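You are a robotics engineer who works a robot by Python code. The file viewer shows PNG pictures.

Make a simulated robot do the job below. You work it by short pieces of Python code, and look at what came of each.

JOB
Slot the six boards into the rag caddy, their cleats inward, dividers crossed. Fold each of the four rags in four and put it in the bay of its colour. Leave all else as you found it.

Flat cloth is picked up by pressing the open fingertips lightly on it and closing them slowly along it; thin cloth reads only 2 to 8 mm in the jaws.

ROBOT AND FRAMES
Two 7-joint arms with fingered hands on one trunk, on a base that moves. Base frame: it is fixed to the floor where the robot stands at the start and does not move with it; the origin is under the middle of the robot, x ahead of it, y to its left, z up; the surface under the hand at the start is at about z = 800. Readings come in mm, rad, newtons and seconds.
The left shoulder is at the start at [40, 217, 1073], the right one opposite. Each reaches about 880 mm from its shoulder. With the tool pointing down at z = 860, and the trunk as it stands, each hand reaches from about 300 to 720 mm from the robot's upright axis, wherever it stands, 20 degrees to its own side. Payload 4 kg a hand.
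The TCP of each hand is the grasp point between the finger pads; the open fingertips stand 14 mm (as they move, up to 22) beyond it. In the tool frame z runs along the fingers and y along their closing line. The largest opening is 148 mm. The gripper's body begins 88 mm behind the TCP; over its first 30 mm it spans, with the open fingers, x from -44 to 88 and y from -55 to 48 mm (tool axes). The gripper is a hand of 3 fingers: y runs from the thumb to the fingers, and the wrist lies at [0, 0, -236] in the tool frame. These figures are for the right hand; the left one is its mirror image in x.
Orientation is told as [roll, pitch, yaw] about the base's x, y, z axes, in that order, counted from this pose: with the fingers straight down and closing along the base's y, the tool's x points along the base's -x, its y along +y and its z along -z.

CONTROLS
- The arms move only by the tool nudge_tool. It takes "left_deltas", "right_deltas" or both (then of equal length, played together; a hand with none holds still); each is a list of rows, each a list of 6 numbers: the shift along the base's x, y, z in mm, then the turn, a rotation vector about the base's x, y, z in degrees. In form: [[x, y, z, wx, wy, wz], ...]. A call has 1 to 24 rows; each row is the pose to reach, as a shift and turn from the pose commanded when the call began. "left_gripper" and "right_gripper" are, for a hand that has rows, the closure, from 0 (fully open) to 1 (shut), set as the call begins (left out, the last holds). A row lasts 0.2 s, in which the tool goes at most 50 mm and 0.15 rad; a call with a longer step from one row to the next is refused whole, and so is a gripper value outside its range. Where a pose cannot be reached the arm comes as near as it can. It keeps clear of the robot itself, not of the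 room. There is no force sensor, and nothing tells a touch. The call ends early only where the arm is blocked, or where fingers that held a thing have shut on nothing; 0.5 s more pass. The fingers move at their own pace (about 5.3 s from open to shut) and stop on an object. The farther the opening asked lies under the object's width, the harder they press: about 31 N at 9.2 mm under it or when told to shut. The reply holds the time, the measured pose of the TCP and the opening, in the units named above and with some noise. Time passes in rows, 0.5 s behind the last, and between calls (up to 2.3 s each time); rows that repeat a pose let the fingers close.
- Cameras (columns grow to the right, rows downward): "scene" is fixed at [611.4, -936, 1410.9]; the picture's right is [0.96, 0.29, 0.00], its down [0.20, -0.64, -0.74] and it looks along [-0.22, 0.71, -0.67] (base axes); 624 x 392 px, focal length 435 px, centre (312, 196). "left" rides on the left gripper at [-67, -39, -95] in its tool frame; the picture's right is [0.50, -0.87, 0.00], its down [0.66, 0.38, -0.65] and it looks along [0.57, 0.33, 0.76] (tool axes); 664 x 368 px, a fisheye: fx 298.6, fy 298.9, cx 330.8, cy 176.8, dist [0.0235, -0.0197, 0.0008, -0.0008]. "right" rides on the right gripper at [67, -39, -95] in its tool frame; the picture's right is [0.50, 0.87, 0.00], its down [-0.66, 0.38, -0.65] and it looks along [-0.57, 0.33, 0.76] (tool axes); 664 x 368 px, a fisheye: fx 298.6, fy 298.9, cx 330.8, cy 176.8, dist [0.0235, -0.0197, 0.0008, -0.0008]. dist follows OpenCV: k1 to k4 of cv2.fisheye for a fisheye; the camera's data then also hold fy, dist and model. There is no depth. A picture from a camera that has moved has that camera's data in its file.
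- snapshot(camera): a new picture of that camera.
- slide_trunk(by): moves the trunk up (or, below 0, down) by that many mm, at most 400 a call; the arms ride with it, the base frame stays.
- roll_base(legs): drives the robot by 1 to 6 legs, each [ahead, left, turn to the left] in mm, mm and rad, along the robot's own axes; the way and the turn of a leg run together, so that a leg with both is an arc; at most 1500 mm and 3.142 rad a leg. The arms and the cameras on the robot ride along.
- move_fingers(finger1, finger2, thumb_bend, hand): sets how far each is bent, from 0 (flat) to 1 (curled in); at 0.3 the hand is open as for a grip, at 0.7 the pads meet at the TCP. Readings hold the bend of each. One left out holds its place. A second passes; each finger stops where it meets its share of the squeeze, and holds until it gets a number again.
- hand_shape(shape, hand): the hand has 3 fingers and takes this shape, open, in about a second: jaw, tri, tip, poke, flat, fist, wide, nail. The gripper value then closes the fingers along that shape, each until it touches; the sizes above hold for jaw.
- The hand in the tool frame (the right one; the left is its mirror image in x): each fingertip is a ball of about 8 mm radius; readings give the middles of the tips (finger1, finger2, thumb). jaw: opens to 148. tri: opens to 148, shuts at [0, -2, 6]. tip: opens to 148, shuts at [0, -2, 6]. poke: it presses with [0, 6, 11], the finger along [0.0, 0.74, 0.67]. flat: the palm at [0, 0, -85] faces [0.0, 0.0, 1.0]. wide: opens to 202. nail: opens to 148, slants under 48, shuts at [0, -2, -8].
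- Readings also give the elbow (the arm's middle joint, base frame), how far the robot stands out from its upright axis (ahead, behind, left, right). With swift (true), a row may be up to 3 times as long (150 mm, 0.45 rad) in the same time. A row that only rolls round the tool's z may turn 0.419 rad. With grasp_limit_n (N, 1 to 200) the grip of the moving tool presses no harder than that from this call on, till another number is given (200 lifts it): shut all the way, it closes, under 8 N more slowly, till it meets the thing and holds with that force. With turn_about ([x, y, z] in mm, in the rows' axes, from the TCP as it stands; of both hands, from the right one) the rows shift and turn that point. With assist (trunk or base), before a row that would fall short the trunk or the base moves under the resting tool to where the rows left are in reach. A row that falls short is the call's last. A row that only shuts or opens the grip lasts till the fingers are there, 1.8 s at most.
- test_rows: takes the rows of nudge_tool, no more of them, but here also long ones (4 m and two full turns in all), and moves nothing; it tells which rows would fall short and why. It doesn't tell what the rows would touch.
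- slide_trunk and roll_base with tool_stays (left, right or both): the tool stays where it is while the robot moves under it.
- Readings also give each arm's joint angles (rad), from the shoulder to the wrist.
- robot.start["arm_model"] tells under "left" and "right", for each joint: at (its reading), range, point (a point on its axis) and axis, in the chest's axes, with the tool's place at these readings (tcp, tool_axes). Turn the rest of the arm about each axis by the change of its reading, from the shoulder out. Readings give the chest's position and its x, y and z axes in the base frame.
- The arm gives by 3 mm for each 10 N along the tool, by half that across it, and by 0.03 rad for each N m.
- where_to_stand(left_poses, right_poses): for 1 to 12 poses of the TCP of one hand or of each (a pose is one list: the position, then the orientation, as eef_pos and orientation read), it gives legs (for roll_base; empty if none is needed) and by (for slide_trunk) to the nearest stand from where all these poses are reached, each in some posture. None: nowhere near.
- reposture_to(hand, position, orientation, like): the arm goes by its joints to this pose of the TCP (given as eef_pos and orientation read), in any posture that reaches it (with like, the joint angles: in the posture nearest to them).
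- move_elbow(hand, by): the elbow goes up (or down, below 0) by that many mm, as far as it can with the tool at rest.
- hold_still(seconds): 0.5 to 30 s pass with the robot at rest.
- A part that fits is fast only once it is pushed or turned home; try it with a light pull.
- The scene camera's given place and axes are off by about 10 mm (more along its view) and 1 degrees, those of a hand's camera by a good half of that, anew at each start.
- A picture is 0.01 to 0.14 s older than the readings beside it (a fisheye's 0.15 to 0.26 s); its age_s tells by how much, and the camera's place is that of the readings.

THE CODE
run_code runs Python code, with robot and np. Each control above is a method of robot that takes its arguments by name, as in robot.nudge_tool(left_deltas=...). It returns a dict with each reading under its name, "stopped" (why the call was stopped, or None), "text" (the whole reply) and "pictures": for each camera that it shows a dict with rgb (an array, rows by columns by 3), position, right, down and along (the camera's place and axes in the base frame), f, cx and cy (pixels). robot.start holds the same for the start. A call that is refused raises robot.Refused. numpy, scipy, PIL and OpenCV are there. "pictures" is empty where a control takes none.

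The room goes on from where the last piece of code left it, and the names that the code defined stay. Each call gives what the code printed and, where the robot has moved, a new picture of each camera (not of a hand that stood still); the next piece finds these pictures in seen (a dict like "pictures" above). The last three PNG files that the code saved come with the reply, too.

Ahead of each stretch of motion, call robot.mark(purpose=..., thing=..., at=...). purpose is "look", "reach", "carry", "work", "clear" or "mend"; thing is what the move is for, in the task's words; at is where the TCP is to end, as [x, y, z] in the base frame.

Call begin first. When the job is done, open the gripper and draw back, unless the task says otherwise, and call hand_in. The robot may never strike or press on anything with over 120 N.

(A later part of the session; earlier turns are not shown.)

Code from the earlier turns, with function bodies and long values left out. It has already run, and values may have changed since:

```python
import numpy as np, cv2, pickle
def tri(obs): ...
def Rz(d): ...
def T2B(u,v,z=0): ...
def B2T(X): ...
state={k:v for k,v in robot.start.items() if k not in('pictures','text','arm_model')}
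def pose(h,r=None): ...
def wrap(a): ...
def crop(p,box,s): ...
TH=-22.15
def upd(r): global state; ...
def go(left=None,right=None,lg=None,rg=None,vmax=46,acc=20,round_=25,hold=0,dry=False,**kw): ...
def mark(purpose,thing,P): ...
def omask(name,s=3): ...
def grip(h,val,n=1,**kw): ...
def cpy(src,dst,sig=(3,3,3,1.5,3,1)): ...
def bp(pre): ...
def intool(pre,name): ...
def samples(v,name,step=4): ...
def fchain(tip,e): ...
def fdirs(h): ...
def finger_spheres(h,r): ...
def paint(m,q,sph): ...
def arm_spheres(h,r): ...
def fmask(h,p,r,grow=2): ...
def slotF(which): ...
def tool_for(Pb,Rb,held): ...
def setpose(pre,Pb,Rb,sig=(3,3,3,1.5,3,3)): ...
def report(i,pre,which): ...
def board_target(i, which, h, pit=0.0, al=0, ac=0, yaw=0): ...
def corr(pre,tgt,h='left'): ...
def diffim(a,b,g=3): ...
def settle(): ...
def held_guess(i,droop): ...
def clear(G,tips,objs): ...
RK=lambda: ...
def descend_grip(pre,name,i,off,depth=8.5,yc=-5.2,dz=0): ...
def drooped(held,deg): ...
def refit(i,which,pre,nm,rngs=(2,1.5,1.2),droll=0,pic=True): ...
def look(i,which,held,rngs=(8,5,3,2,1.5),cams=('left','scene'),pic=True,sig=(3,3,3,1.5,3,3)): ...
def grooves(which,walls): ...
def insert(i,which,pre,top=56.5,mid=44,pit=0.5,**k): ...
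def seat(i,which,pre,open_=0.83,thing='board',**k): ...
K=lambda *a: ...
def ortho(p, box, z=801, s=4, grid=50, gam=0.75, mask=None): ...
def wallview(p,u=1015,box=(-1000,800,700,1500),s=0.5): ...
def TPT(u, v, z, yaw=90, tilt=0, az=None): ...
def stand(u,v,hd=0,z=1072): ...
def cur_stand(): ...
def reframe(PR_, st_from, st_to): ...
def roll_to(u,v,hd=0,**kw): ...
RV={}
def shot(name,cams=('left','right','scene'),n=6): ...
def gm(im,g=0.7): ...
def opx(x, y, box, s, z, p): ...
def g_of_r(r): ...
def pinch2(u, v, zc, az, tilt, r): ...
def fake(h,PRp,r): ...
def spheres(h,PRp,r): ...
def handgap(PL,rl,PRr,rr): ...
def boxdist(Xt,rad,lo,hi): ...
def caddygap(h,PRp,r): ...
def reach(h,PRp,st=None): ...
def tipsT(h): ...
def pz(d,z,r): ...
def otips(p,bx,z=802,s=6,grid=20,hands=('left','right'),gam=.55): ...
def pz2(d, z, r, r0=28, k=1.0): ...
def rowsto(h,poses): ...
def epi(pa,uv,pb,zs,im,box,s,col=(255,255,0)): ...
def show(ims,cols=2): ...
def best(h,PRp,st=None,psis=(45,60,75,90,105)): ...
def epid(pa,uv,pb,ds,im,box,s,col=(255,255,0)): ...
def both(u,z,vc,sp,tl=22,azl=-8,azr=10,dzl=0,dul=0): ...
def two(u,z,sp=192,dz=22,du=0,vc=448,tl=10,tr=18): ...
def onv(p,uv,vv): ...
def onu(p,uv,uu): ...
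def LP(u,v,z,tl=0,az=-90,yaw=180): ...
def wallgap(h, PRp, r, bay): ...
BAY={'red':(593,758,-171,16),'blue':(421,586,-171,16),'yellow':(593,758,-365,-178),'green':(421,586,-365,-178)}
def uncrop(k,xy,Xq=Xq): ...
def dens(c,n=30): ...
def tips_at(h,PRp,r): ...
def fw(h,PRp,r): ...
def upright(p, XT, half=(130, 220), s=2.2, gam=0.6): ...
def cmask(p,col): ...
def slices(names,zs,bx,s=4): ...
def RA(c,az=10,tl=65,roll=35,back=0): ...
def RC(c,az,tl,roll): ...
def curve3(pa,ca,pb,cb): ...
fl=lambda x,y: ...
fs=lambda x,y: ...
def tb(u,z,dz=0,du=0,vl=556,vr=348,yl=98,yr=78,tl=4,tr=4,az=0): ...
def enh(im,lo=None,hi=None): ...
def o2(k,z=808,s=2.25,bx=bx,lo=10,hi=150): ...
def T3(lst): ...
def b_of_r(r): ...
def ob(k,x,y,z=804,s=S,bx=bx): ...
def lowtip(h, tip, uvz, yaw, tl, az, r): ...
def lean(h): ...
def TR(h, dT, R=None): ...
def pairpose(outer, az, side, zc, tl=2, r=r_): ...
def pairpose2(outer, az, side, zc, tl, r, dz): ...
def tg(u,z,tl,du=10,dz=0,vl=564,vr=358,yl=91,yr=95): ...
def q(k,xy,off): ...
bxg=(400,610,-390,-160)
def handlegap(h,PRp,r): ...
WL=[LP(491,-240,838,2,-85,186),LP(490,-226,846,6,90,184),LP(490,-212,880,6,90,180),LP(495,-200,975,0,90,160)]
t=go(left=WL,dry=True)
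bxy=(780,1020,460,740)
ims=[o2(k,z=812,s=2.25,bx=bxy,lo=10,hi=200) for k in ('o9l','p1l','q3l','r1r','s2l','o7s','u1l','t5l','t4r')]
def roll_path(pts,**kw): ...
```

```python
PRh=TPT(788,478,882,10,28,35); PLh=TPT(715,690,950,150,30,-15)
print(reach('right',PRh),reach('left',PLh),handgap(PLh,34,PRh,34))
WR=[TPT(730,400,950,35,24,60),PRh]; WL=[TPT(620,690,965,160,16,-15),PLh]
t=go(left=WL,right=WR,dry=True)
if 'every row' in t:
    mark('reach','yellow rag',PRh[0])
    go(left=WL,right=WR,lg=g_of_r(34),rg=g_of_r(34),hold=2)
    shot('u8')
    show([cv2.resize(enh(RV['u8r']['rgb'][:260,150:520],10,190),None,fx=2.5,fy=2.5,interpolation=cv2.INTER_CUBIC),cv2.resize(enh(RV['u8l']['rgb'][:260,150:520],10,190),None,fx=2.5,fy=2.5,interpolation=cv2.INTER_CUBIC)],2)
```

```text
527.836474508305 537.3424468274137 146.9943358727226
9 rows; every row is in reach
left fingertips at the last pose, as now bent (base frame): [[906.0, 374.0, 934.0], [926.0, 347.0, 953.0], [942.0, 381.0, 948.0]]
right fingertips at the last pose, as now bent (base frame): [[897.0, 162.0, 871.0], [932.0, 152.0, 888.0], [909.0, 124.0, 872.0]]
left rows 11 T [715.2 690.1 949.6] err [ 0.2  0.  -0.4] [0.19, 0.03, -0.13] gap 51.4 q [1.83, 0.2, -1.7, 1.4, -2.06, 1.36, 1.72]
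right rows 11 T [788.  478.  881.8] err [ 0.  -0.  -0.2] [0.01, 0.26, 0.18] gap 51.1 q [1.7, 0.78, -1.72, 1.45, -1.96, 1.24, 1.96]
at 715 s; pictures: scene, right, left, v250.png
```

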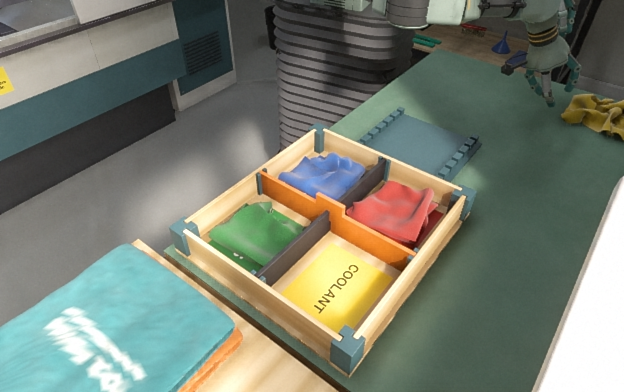

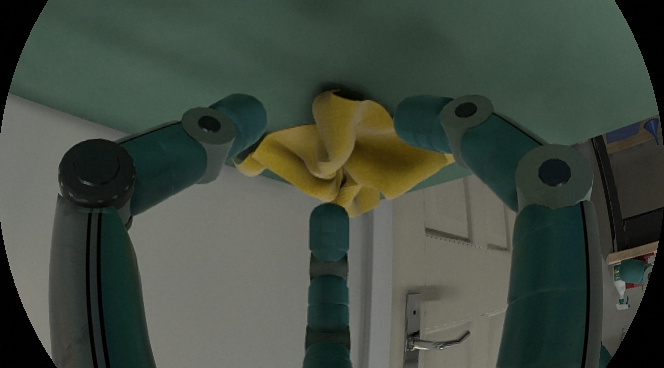

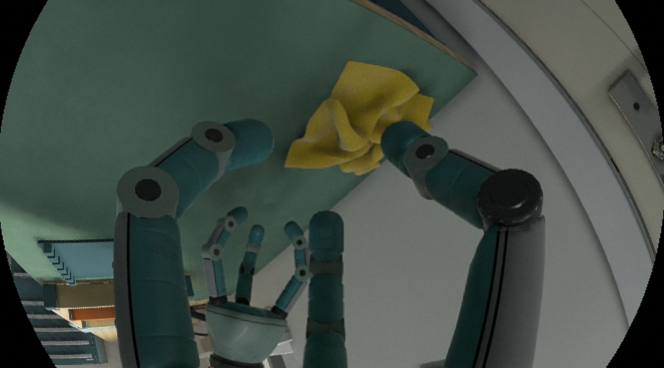

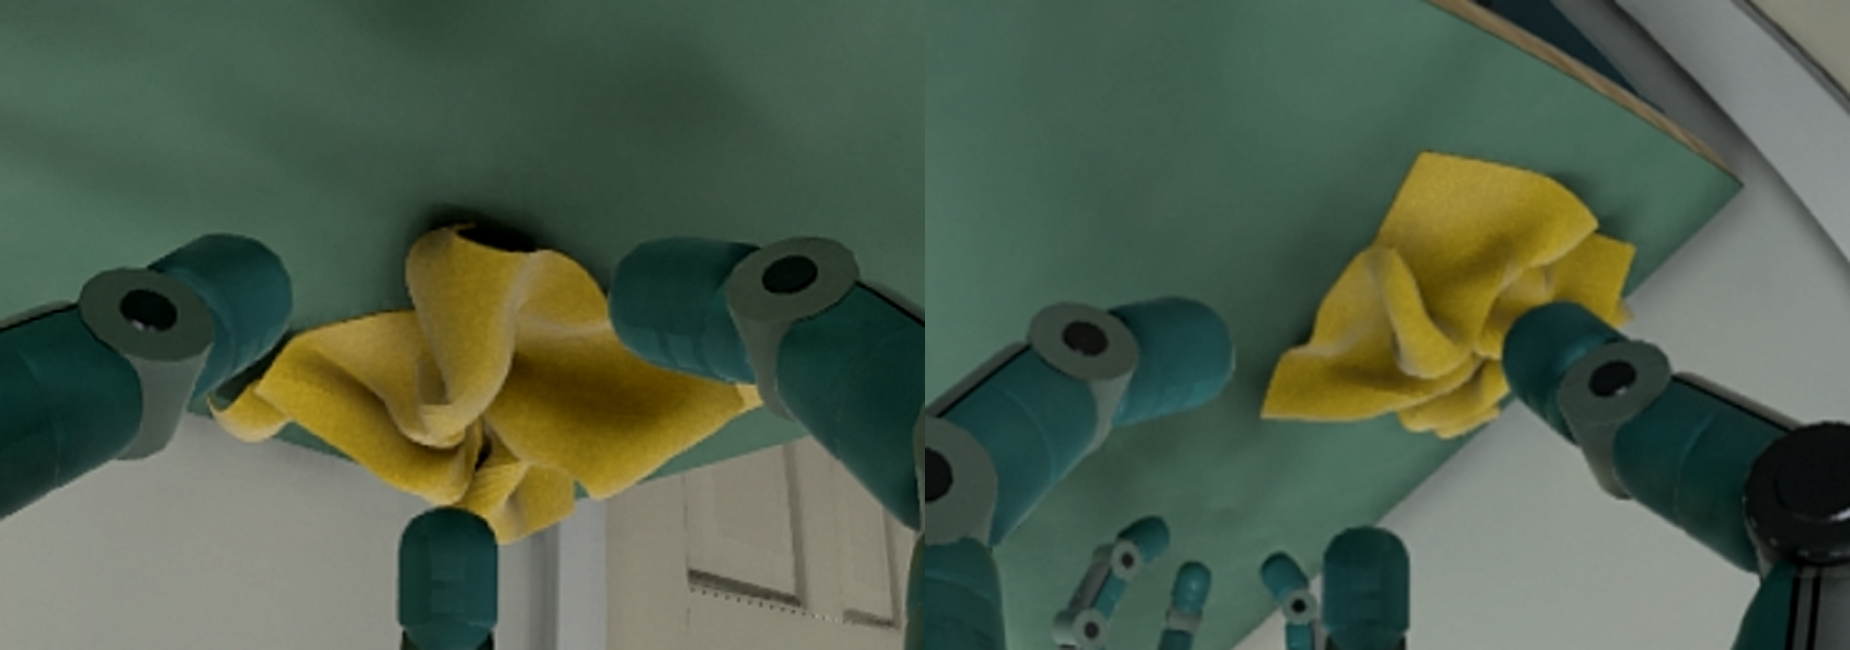

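```python
shot('u8',('right','left'),n=14)
a,bka=upright(RV['u8r'],(830,520,815),half=(70,55),s=6.5,gam=.42)
b,bkb=upright(RV['t5l'],(830,520,815),half=(70,55),s=6.5,gam=.42)
c,bkc=upright(RV['u8l'],(830,580,815),half=(110,80),s=4.1,gam=.5)
d,bkd=upright(RV['t4r'],(830,520,815),half=(70,55),s=6.5,gam=.42)
show([a,b,c,d],2)
```

```text
at 715 s; pictures: v251.png
```

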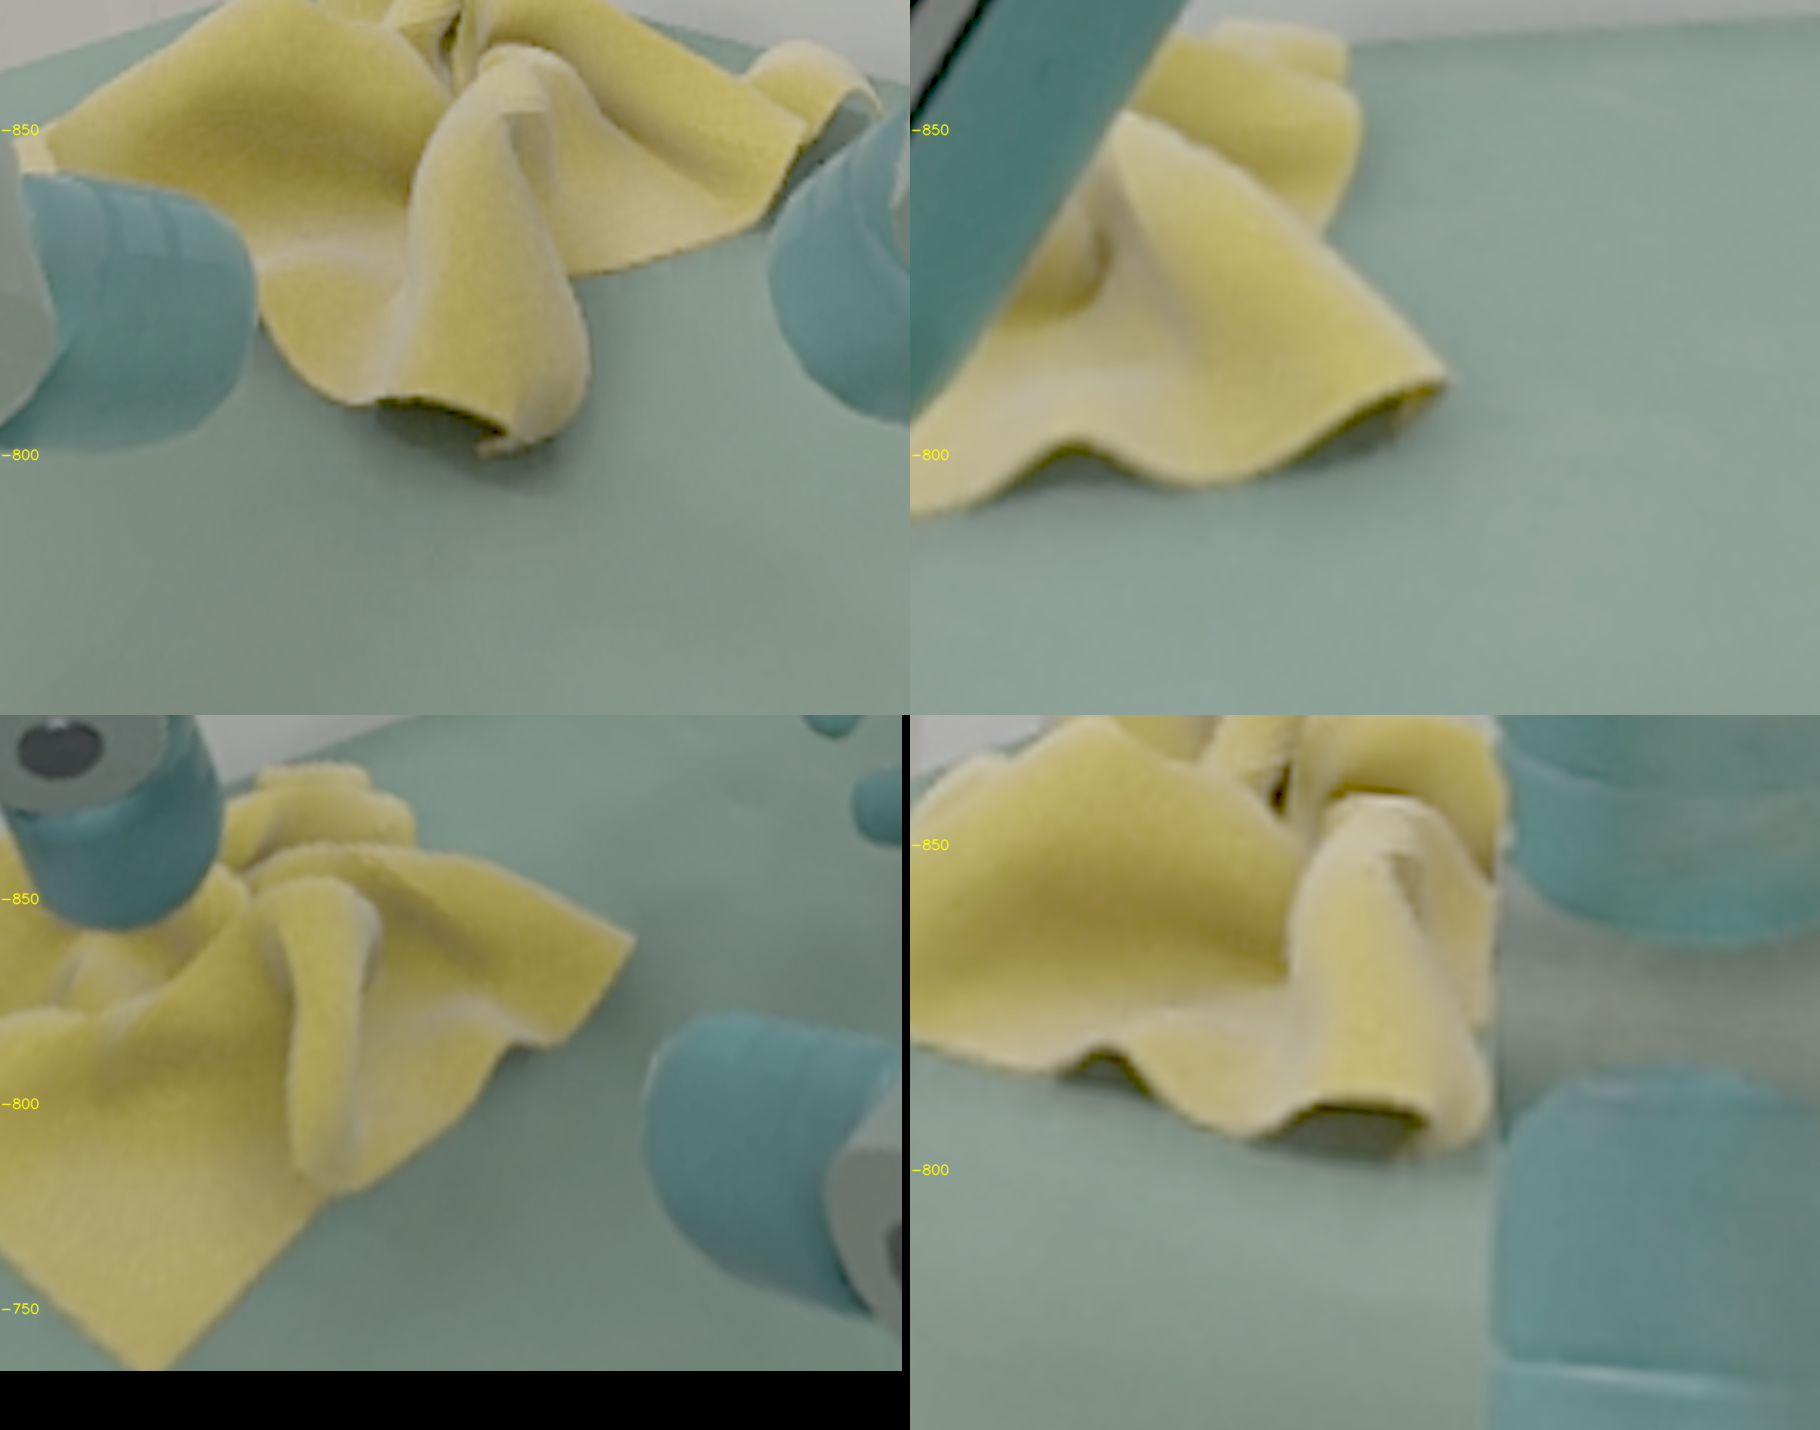

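```python
def T3(obs,nm):
    X,e=tri(obs); print(nm,B2T(X).round(1),e); return B2T(X)
T3([bka((480,455)),bkb((492,437)),bkd((495,445))],'tip')
T3([bka((510,430)),bkb((538,380)),bkd((517,410)),bkc((635,225))],'turn')
T3([bka((350,404)),bkb((310,482)),bkd((335,420))],'foot')
T3([bkb((165,440)),bkd((195,333)),bkc((515,328))],'small arch')
bq=(800,900,480,680)
ims=[ortho(RV[k],bq,z=z,s=4.6,grid=20,gam=.5) for k,z in (('u8l',802),('o9l',802),('u8r',812),('o9l',812),('q3l',812),('s2l',812))]
show(ims,2)
```

```text
tip [830.2 514.1 802.7] [1.3, 0.4, 0.9]
turn [827.4 507.4 811.3] [0.3, 0.4, 0.2, 0.3]
foot [828.9 542.2 799. ] [1.3, 0.4, 0.9]
small arch [822.3 564.7 811. ] [0.6, 0.3, 0.3]
at 715 s; pictures: v252.png
```

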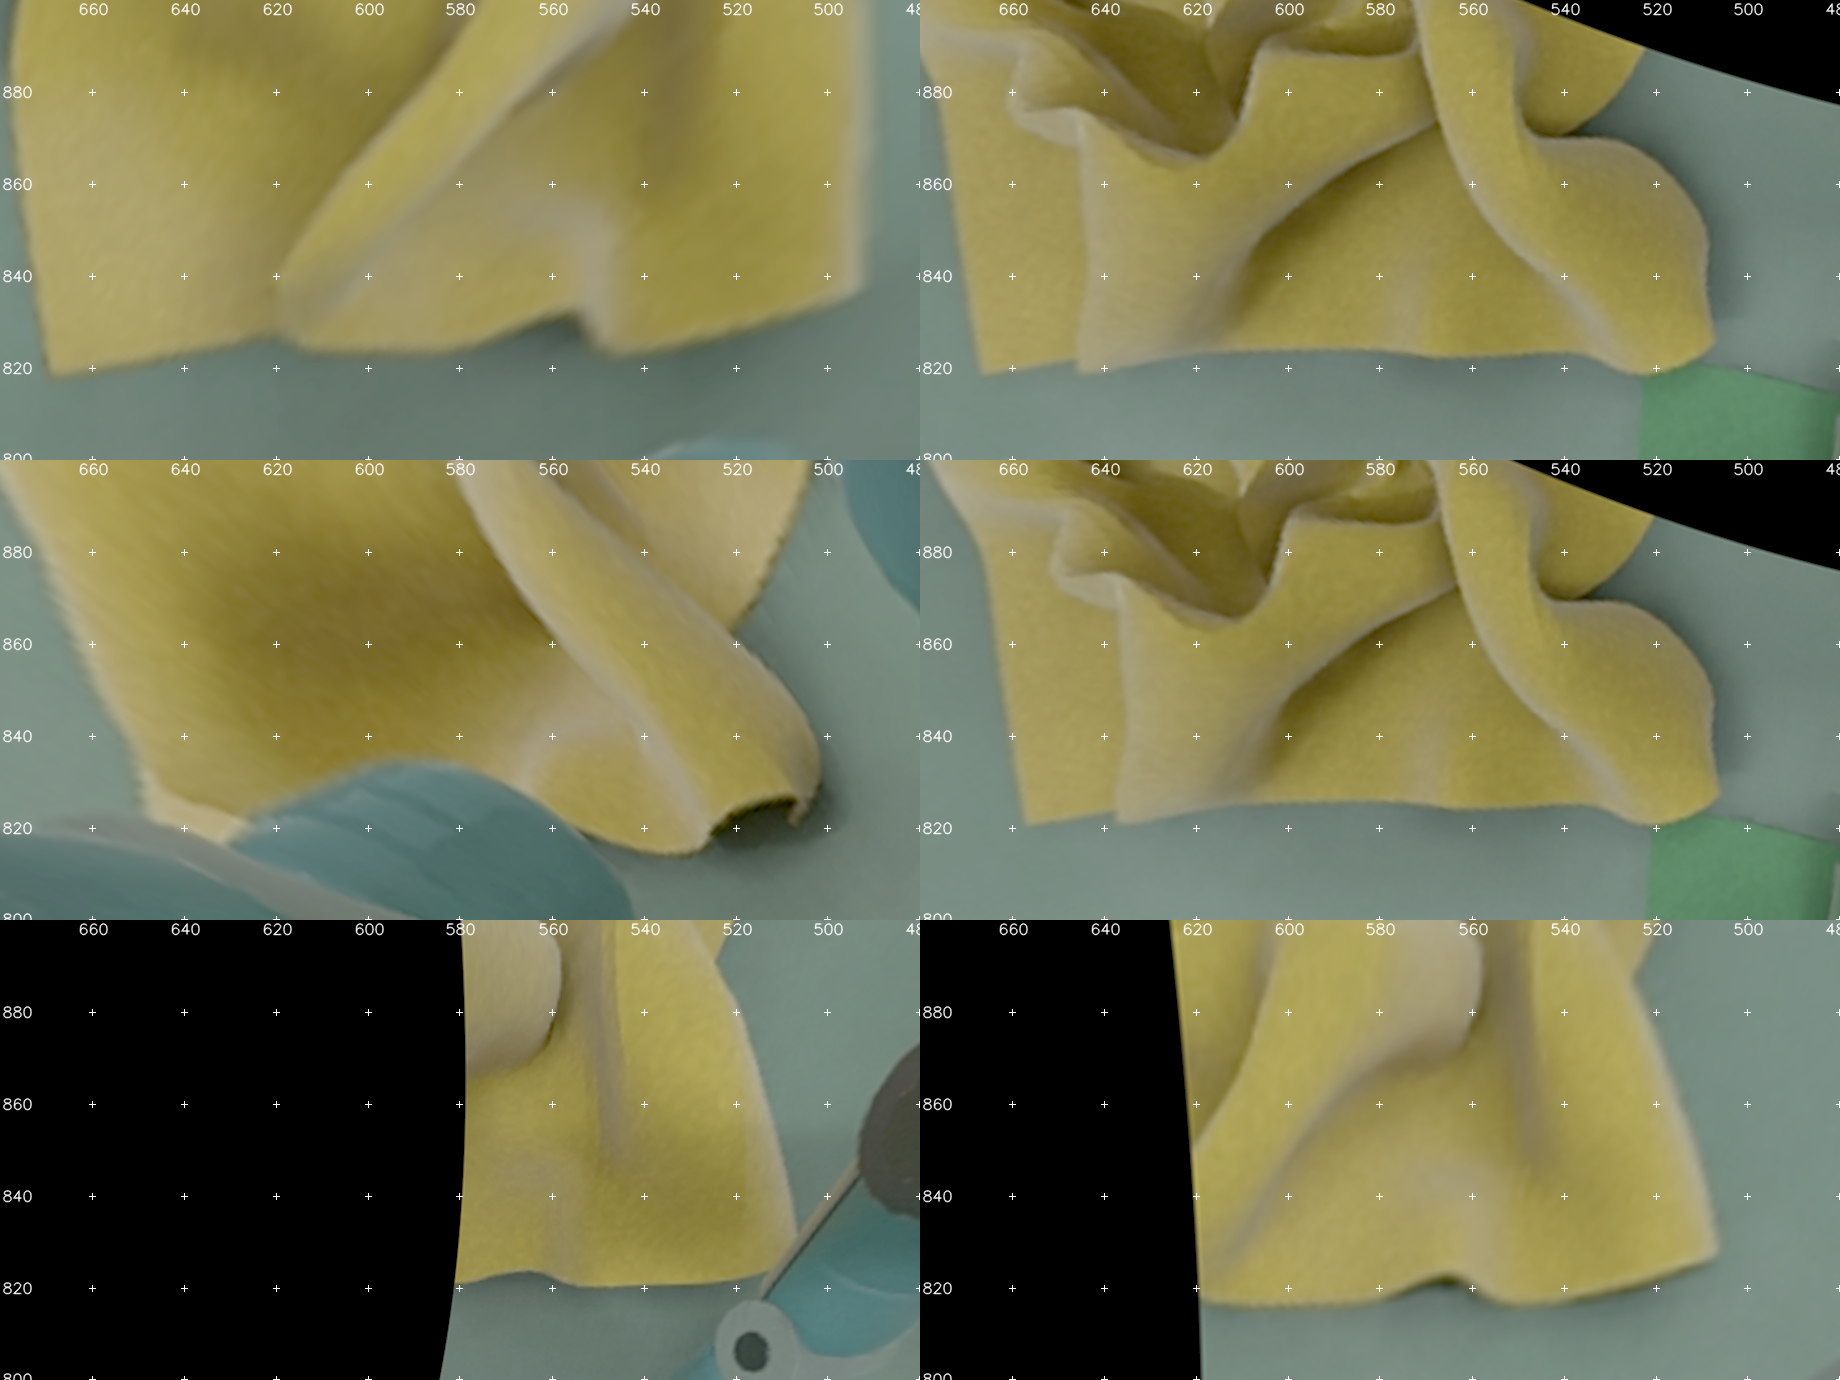

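```python
def tipsof(PRp,tt): P,R=PRp; return B2T(np.array(tt)@R.T+P)
tt=[[9,5.2,5.9],[-8.3,5.4,5.9],[0,-42,6]]
for tl,az in ((10,22),(11,22),(12,22)):
    Pg=TPT(838.5,527.5,817,10,tl,az); print(reach('right',Pg),tipsof(Pg,tt).round(1).tolist())
def stand(u,v,hd): b=T2B(u,v,0); return (b[0],b[1],TH+hd,1070.4)
PLg=pairpose2((810,647),92,1,805.6,5,34,0.6); print(B2T(PLg[0]),tips_at('left',PLg,34))
for st in ((88,560,-24),(88,560,-26),(88,540,-24),(88,520,-22)):
    print(st,reach('left',PLg,stand(*st)),reach('right',TPT(790,505,865,10,40,12),stand(*st)))
```

```text
640.8554365971022 [[829.8, 531.5, 809.8], [846.6, 534.6, 812.8], [846.9, 486.6, 809.6]]
636.920322044103 [[829.9, 531.5, 809.7], [846.6, 534.6, 813.0], [847.0, 486.6, 809.4]]
633.0035784756982 [[830.0, 531.6, 809.6], [846.7, 534.6, 813.2], [847.1, 486.7, 809.3]]
[838.8 664.4 812.8] [[810.  647.  805. ]
 [868.9 649.1 805.6]
 [837.6 698.8 809.7]]
(88, 560, -24) 631.1280869904656 617.3116309053254
(88, 560, -26) 624.1984608865997 624.164747648822
(88, 540, -24) 628.295250927322 621.706437765556
(88, 520, -22) 632.937915485535 619.9697850102577
at 715 s; pictures: none, as the robot has not moved
```

```python
Pg=TPT(838.5,529,817,10,10.5,22); Ph=TPT(838.5,529,850,10,10.5,22)
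mark('reach','yellow rag',Pg[0])
upd(robot.move_fingers(finger1=0.69,finger2=0.69,thumb_bend=float(b_of_r(42)),hand='right'))
go(right=[TPT(820,510,868,10,17,28),Ph],vmax=30,acc=12,hold=2)
print(tipsT('right'),state['right_fingertips'])
shot('u9',('right','left'))
show([otips(RV['u9r'],(790,900,470,590),z=812,s=7,grid=20,hands=('right',)),cv2.resize(gm(RV['u9r']['rgb'][:260,150:520],.5),None,fx=2.5,fy=2.5,interpolation=cv2.INTER_CUBIC)],2)
```

```text
right rows 8 T [837.9 528.9 850.9] err [-0.6  0.1  0.9] [-0.13, -0.19, 0.01] gap 33.8 q [1.66, 0.27, -1.84, 0.59, -1.82, 1.57, 1.45]
[[829.4 533.  844.3]
 [846.9 535.7 847. ]
 [846.9 486.5 842.7]] [[8.8, 5.3, 5.3], [-9.1, 5.0, 5.8], [-0.1, -43.6, 6.8]]
at 718 s; pictures: scene, right, v253.png
```

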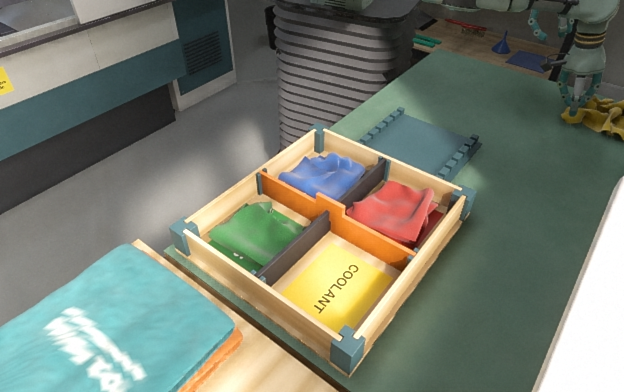

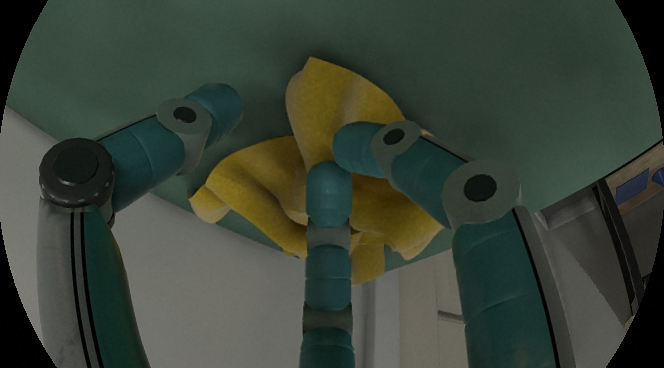

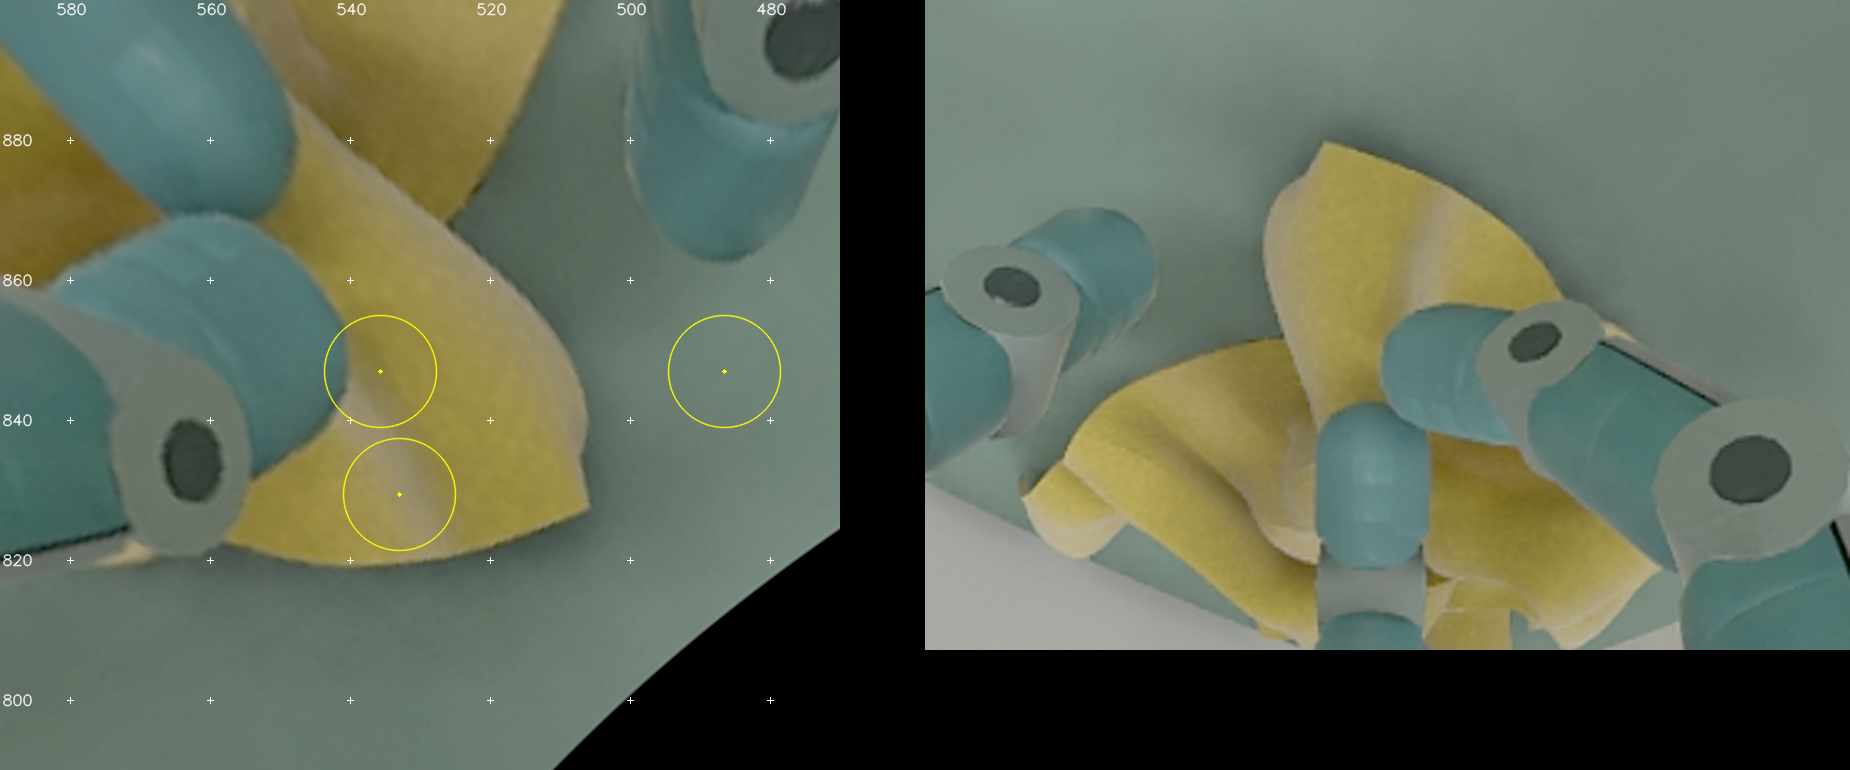

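```python
Pg=TPT(841,532,816.5,10,11,22)
mark('reach','yellow rag',Pg[0])
go(right=[Pg],vmax=20,acc=10,hold=2)
print(tipsT('right'),state['right_fingertips'])
shot('v0',('right','left'))
show([otips(RV['v0r'],(790,900,470,590),z=808,s=7,grid=20,hands=('right',)),cv2.resize(gm(RV['v0r']['rgb'][:260,150:520],.5),None,fx=2.5,fy=2.5,interpolation=cv2.INTER_CUBIC)],2)
```

```text
right rows 5 T [841.2 531.8 817.2] err [ 0.1 -0.3  0.7] [0.2, -0.06, 0.03] gap 34.1 q [1.6, 0.25, -1.82, 0.54, -1.81, 1.51, 1.45]
[[832.6 535.9 810.6]
 [850.1 538.7 813.4]
 [850.2 489.5 808.7]] [[8.8, 5.3, 5.3], [-9.1, 5.0, 5.8], [-0.1, -43.6, 6.8]]
at 719 s; pictures: scene, right, v254.png
```

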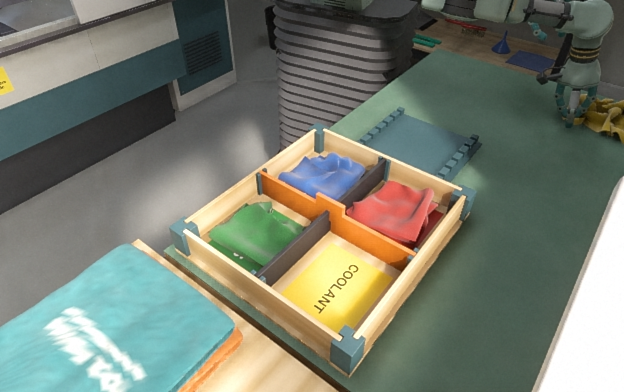

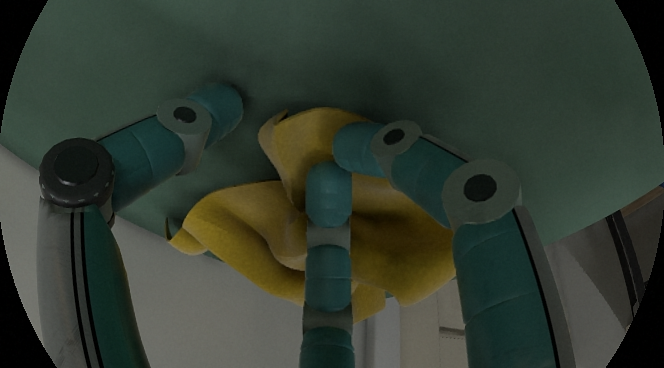

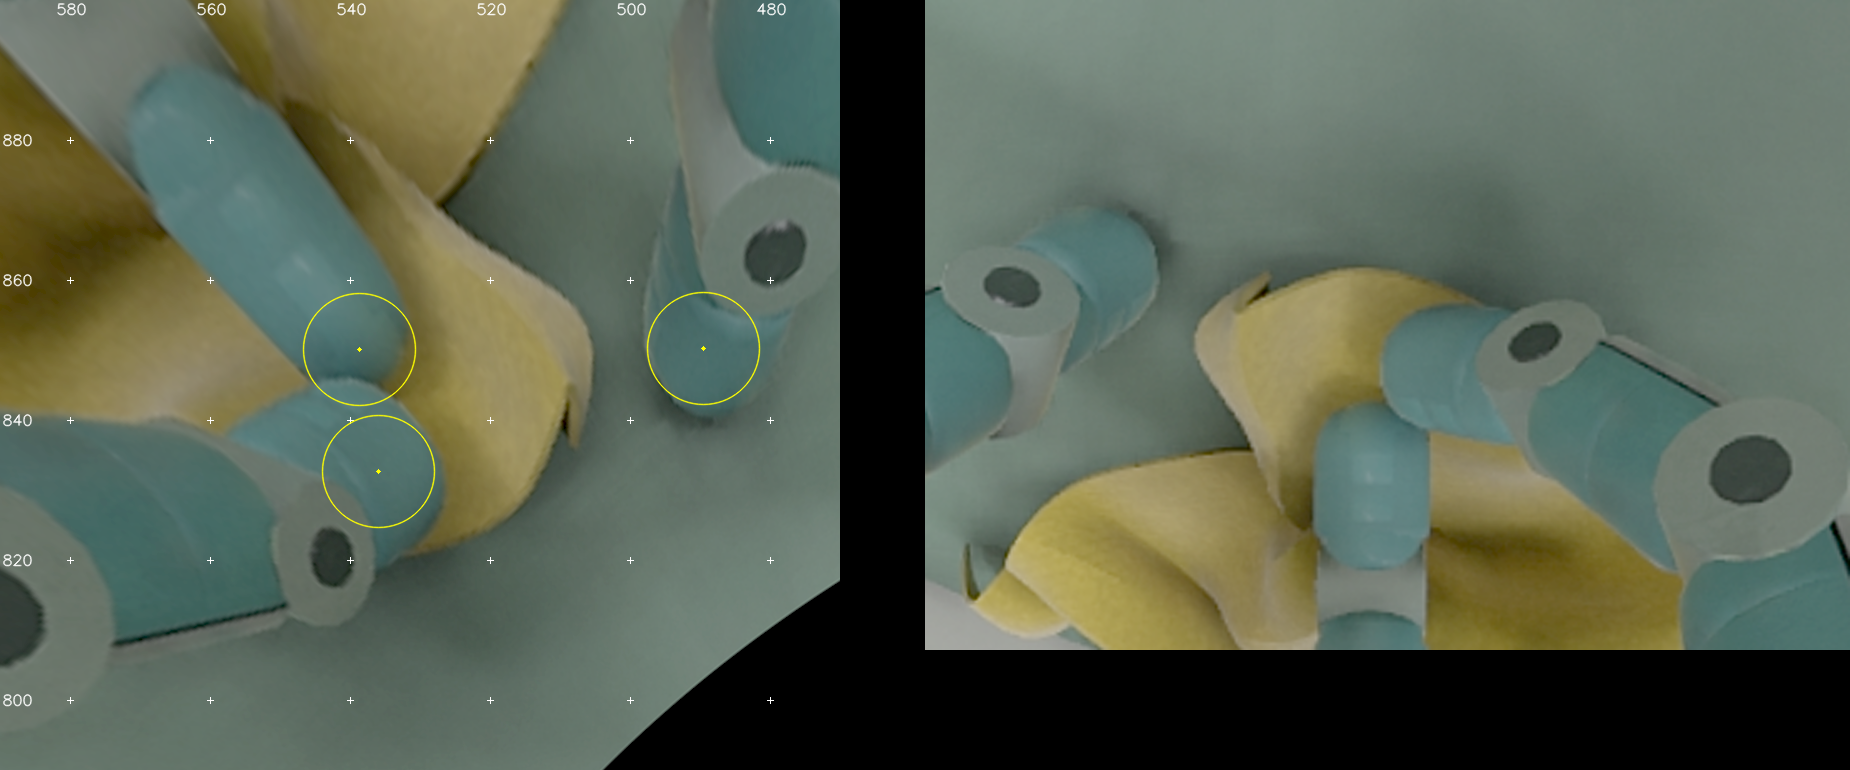

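```python
mark('work','yellow rag',pose('right')[0])
upd(robot.move_fingers(thumb_bend=0.72,hand='right'))
print(tipsT('right'),state['right_fingertips'],state['right_finger_gap'])
shot('v1',('right',))
upd(robot.move_fingers(thumb_bend=0.73,finger1=0.73,finger2=0.73,hand='right'))
print(tipsT('right'),state['right_fingertips'],state['right_finger_gap'])
shot('v2',('right','left'))
show([cv2.resize(gm(RV[k]['rgb'][40:260,200:480],.5),None,fx=3.3,fy=3.3,interpolation=cv2.INTER_CUBIC) for k in ('v1r','v2r')],2)
```

```text
[[833.5 534.  811.1]
 [850.9 536.7 814. ]
 [848.3 503.7 810.3]] [[8.8, 5.3, 5.3], [-9.1, 5.0, 5.8], [-0.4, -27.1, 6.7]] 18.7
[[835.8 537.4 811.2]
 [848.6 539.2 813.7]
 [843.9 524.5 809.1]] [[5.7, 7.1, 5.7], [-7.5, 6.7, 5.7], [0.4, -7.1, 8.3]] 1.4
at 722 s; pictures: scene, right, v255.png
```

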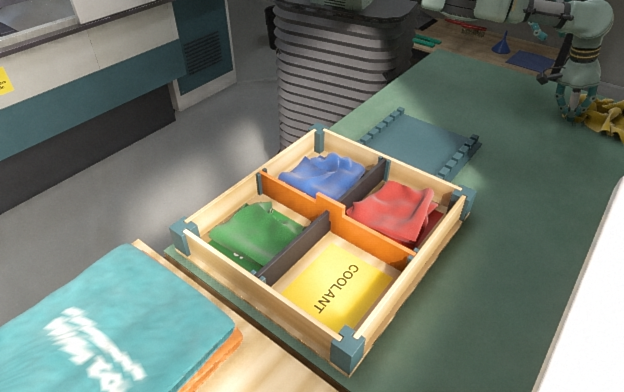

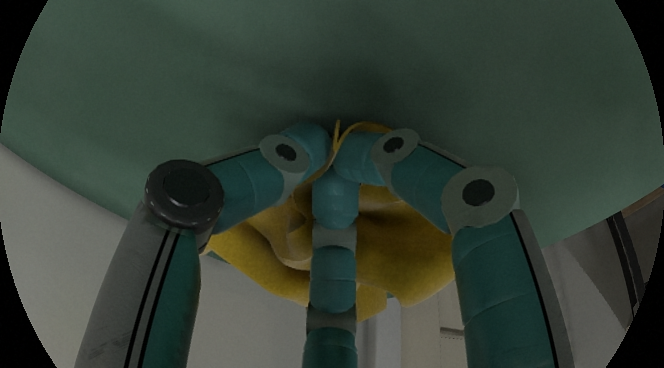

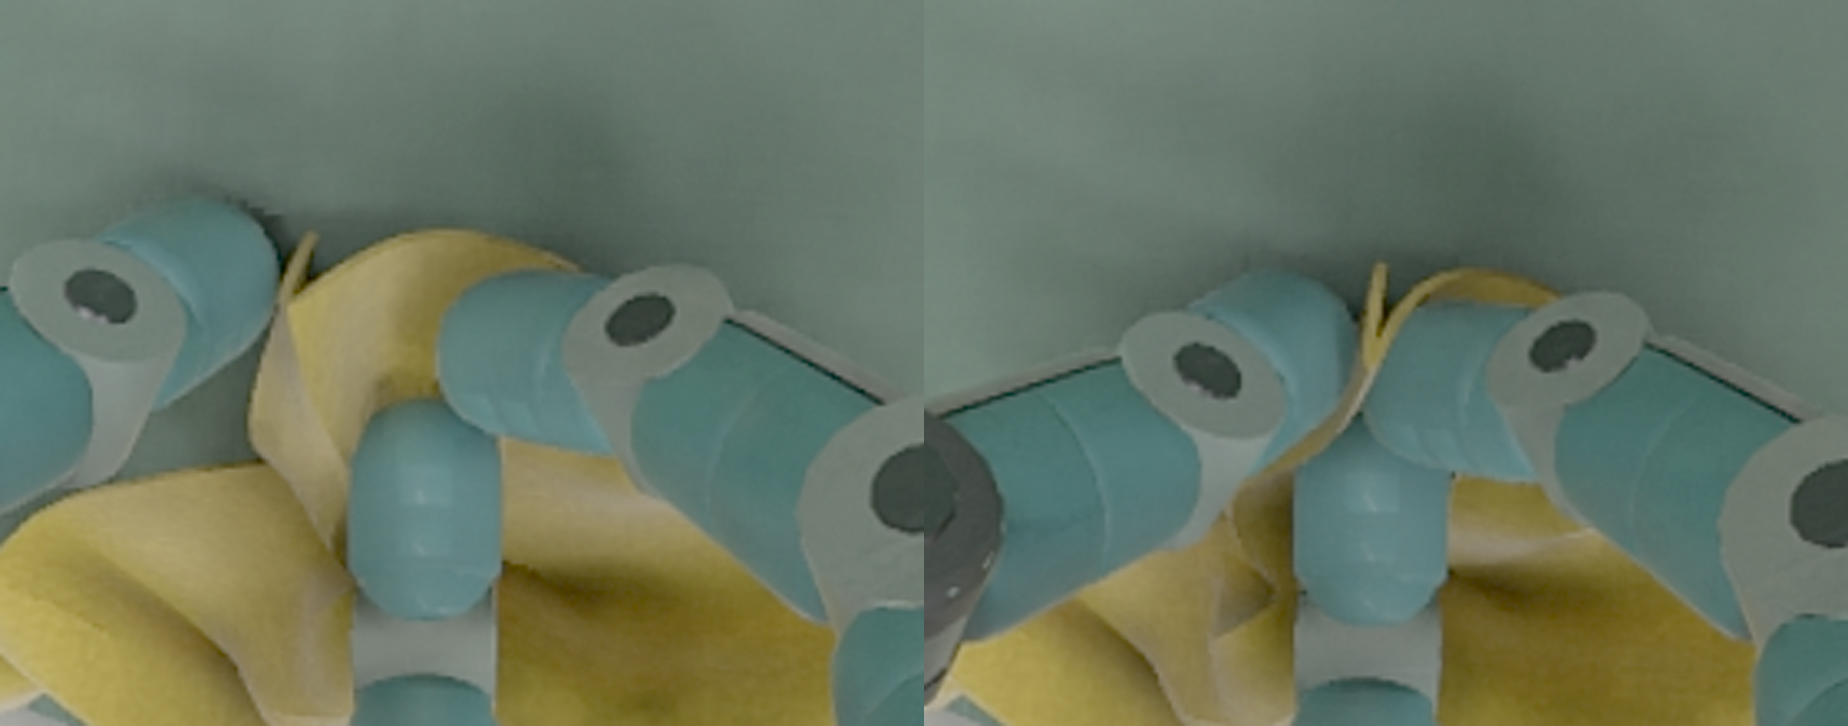

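```python
PRk=TPT(795,500,858,10,40,12)
print(reach('right',PRk,stand(88,540,-23)), reach('left',pose('left'),stand(88,540,-23)))
WR=[TPT(834,527,838,10,16,18),PRk]
t=go(right=WR,dry=True)
if 'every row' in t:
    mark('carry','yellow rag',PRk[0])
    go(right=WR,vmax=20,acc=8,round_=10,hold=2)
    print(state['right_fingertips'],state['right_finger_gap'])
    shot('v3')
    show([cv2.resize(gm(RV['v3r']['rgb'][40:260,200:480],.5),None,fx=3.3,fy=3.3,interpolation=cv2.INTER_CUBIC),cv2.resize(gm(RV['v3l']['rgb'][30:250,190:470],.5),None,fx=3.3,fy=3.3,interpolation=cv2.INTER_CUBIC)],2)
```

```text
622.3225875586967 399.62373959979385
6 rows; every row is in reach
right fingertips at the last pose, as now bent (base frame): [[925.0, 172.0, 849.0], [935.0, 169.0, 857.0], [928.0, 156.0, 850.0]]
right rows 12 T [795.2 501.  856.2] err [ 0.6  0.8 -1.8] [0.11, 0.13, -0.07] gap 0.7 q [1.73, 0.73, -1.92, 1.68, -2.46, 1.13, 2.51]
[[5.3, 7.4, 4.7], [-7.0, 7.9, 5.6], [-0.5, -5.8, 7.6]] 0.7
at 725 s; pictures: scene, right, v256.png
```

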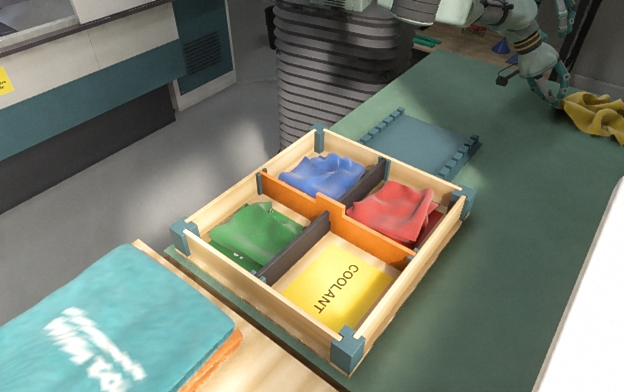

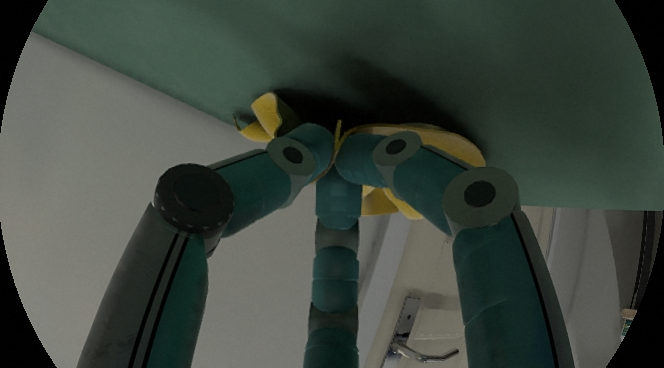

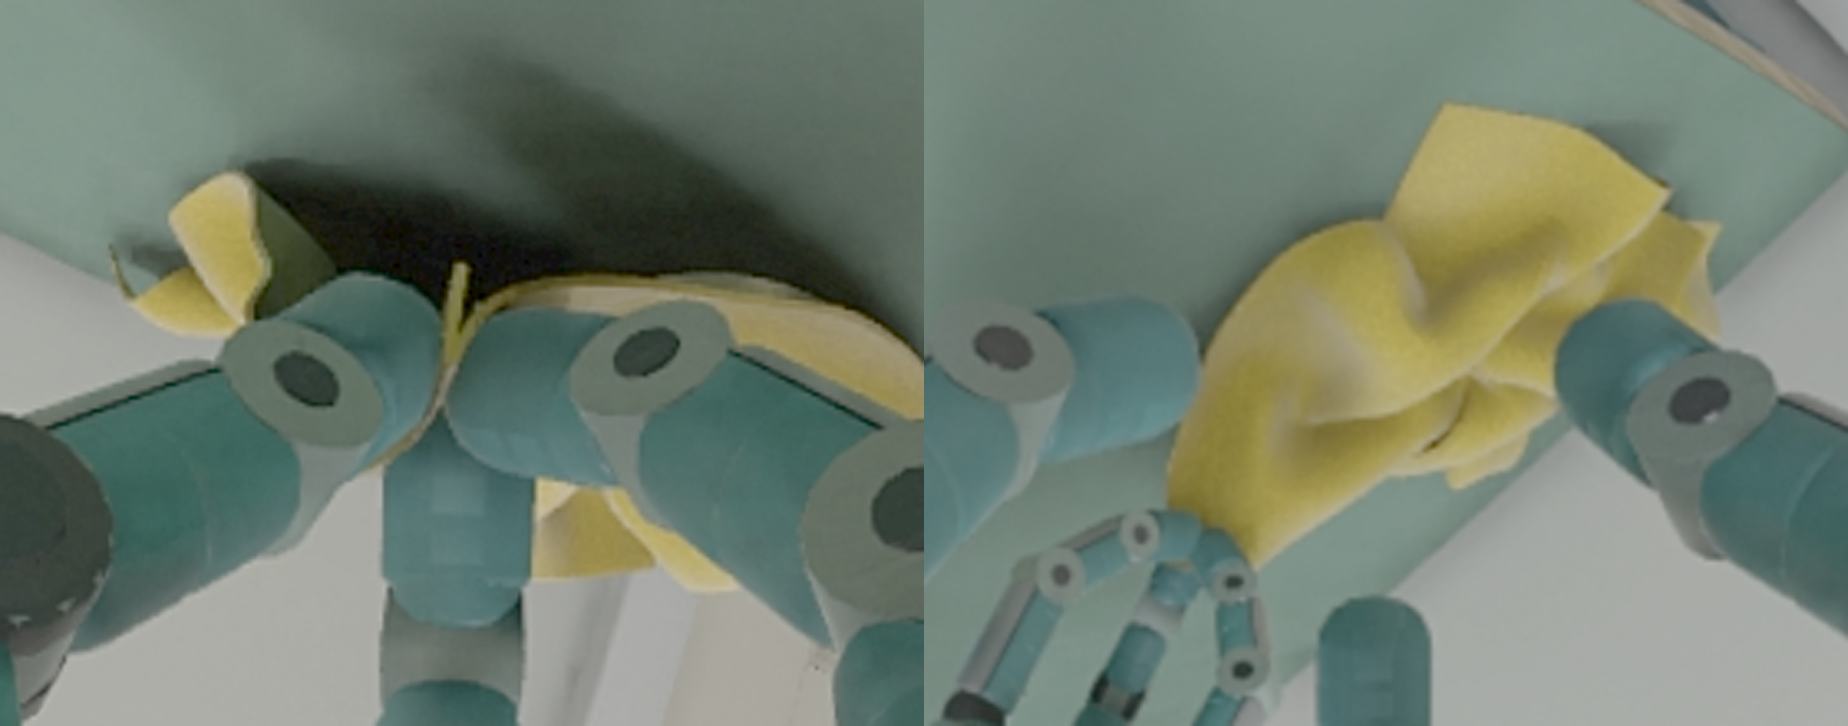

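```python
mark('reach','yellow rag',T2B(830,660,813))
roll_path([(88,545,-23)],tool_stays='both')
settle()
print(B2T(pose('left')[0]),B2T(pose('right')[0]),state['right_finger_gap'],state['left_joint angles'],state['right_joint angles'])
shot('v4')
show([ortho(RV['v4l'],(770,920,560,720),z=802,s=5.5,grid=20,gam=.55),cv2.resize(gm(RV['v4l']['rgb'][30:250,190:470],.5),None,fx=3.3,fy=3.3,interpolation=cv2.INTER_CUBIC)],2)
```

```text
base T [ 88.7 548.6] hd -22.3 chest z 1070.3 None
[713.7 699.6 949.2] [796.9 511.4 856.7] 0.7 [2.044, 1.185, -1.874, 2.032, -2.258, 1.573, 1.859] [1.574, -0.305, -1.73, 0.756, -2.089, 0.993, 1.944]
at 731 s; pictures: scene, right, left, v257.png
```

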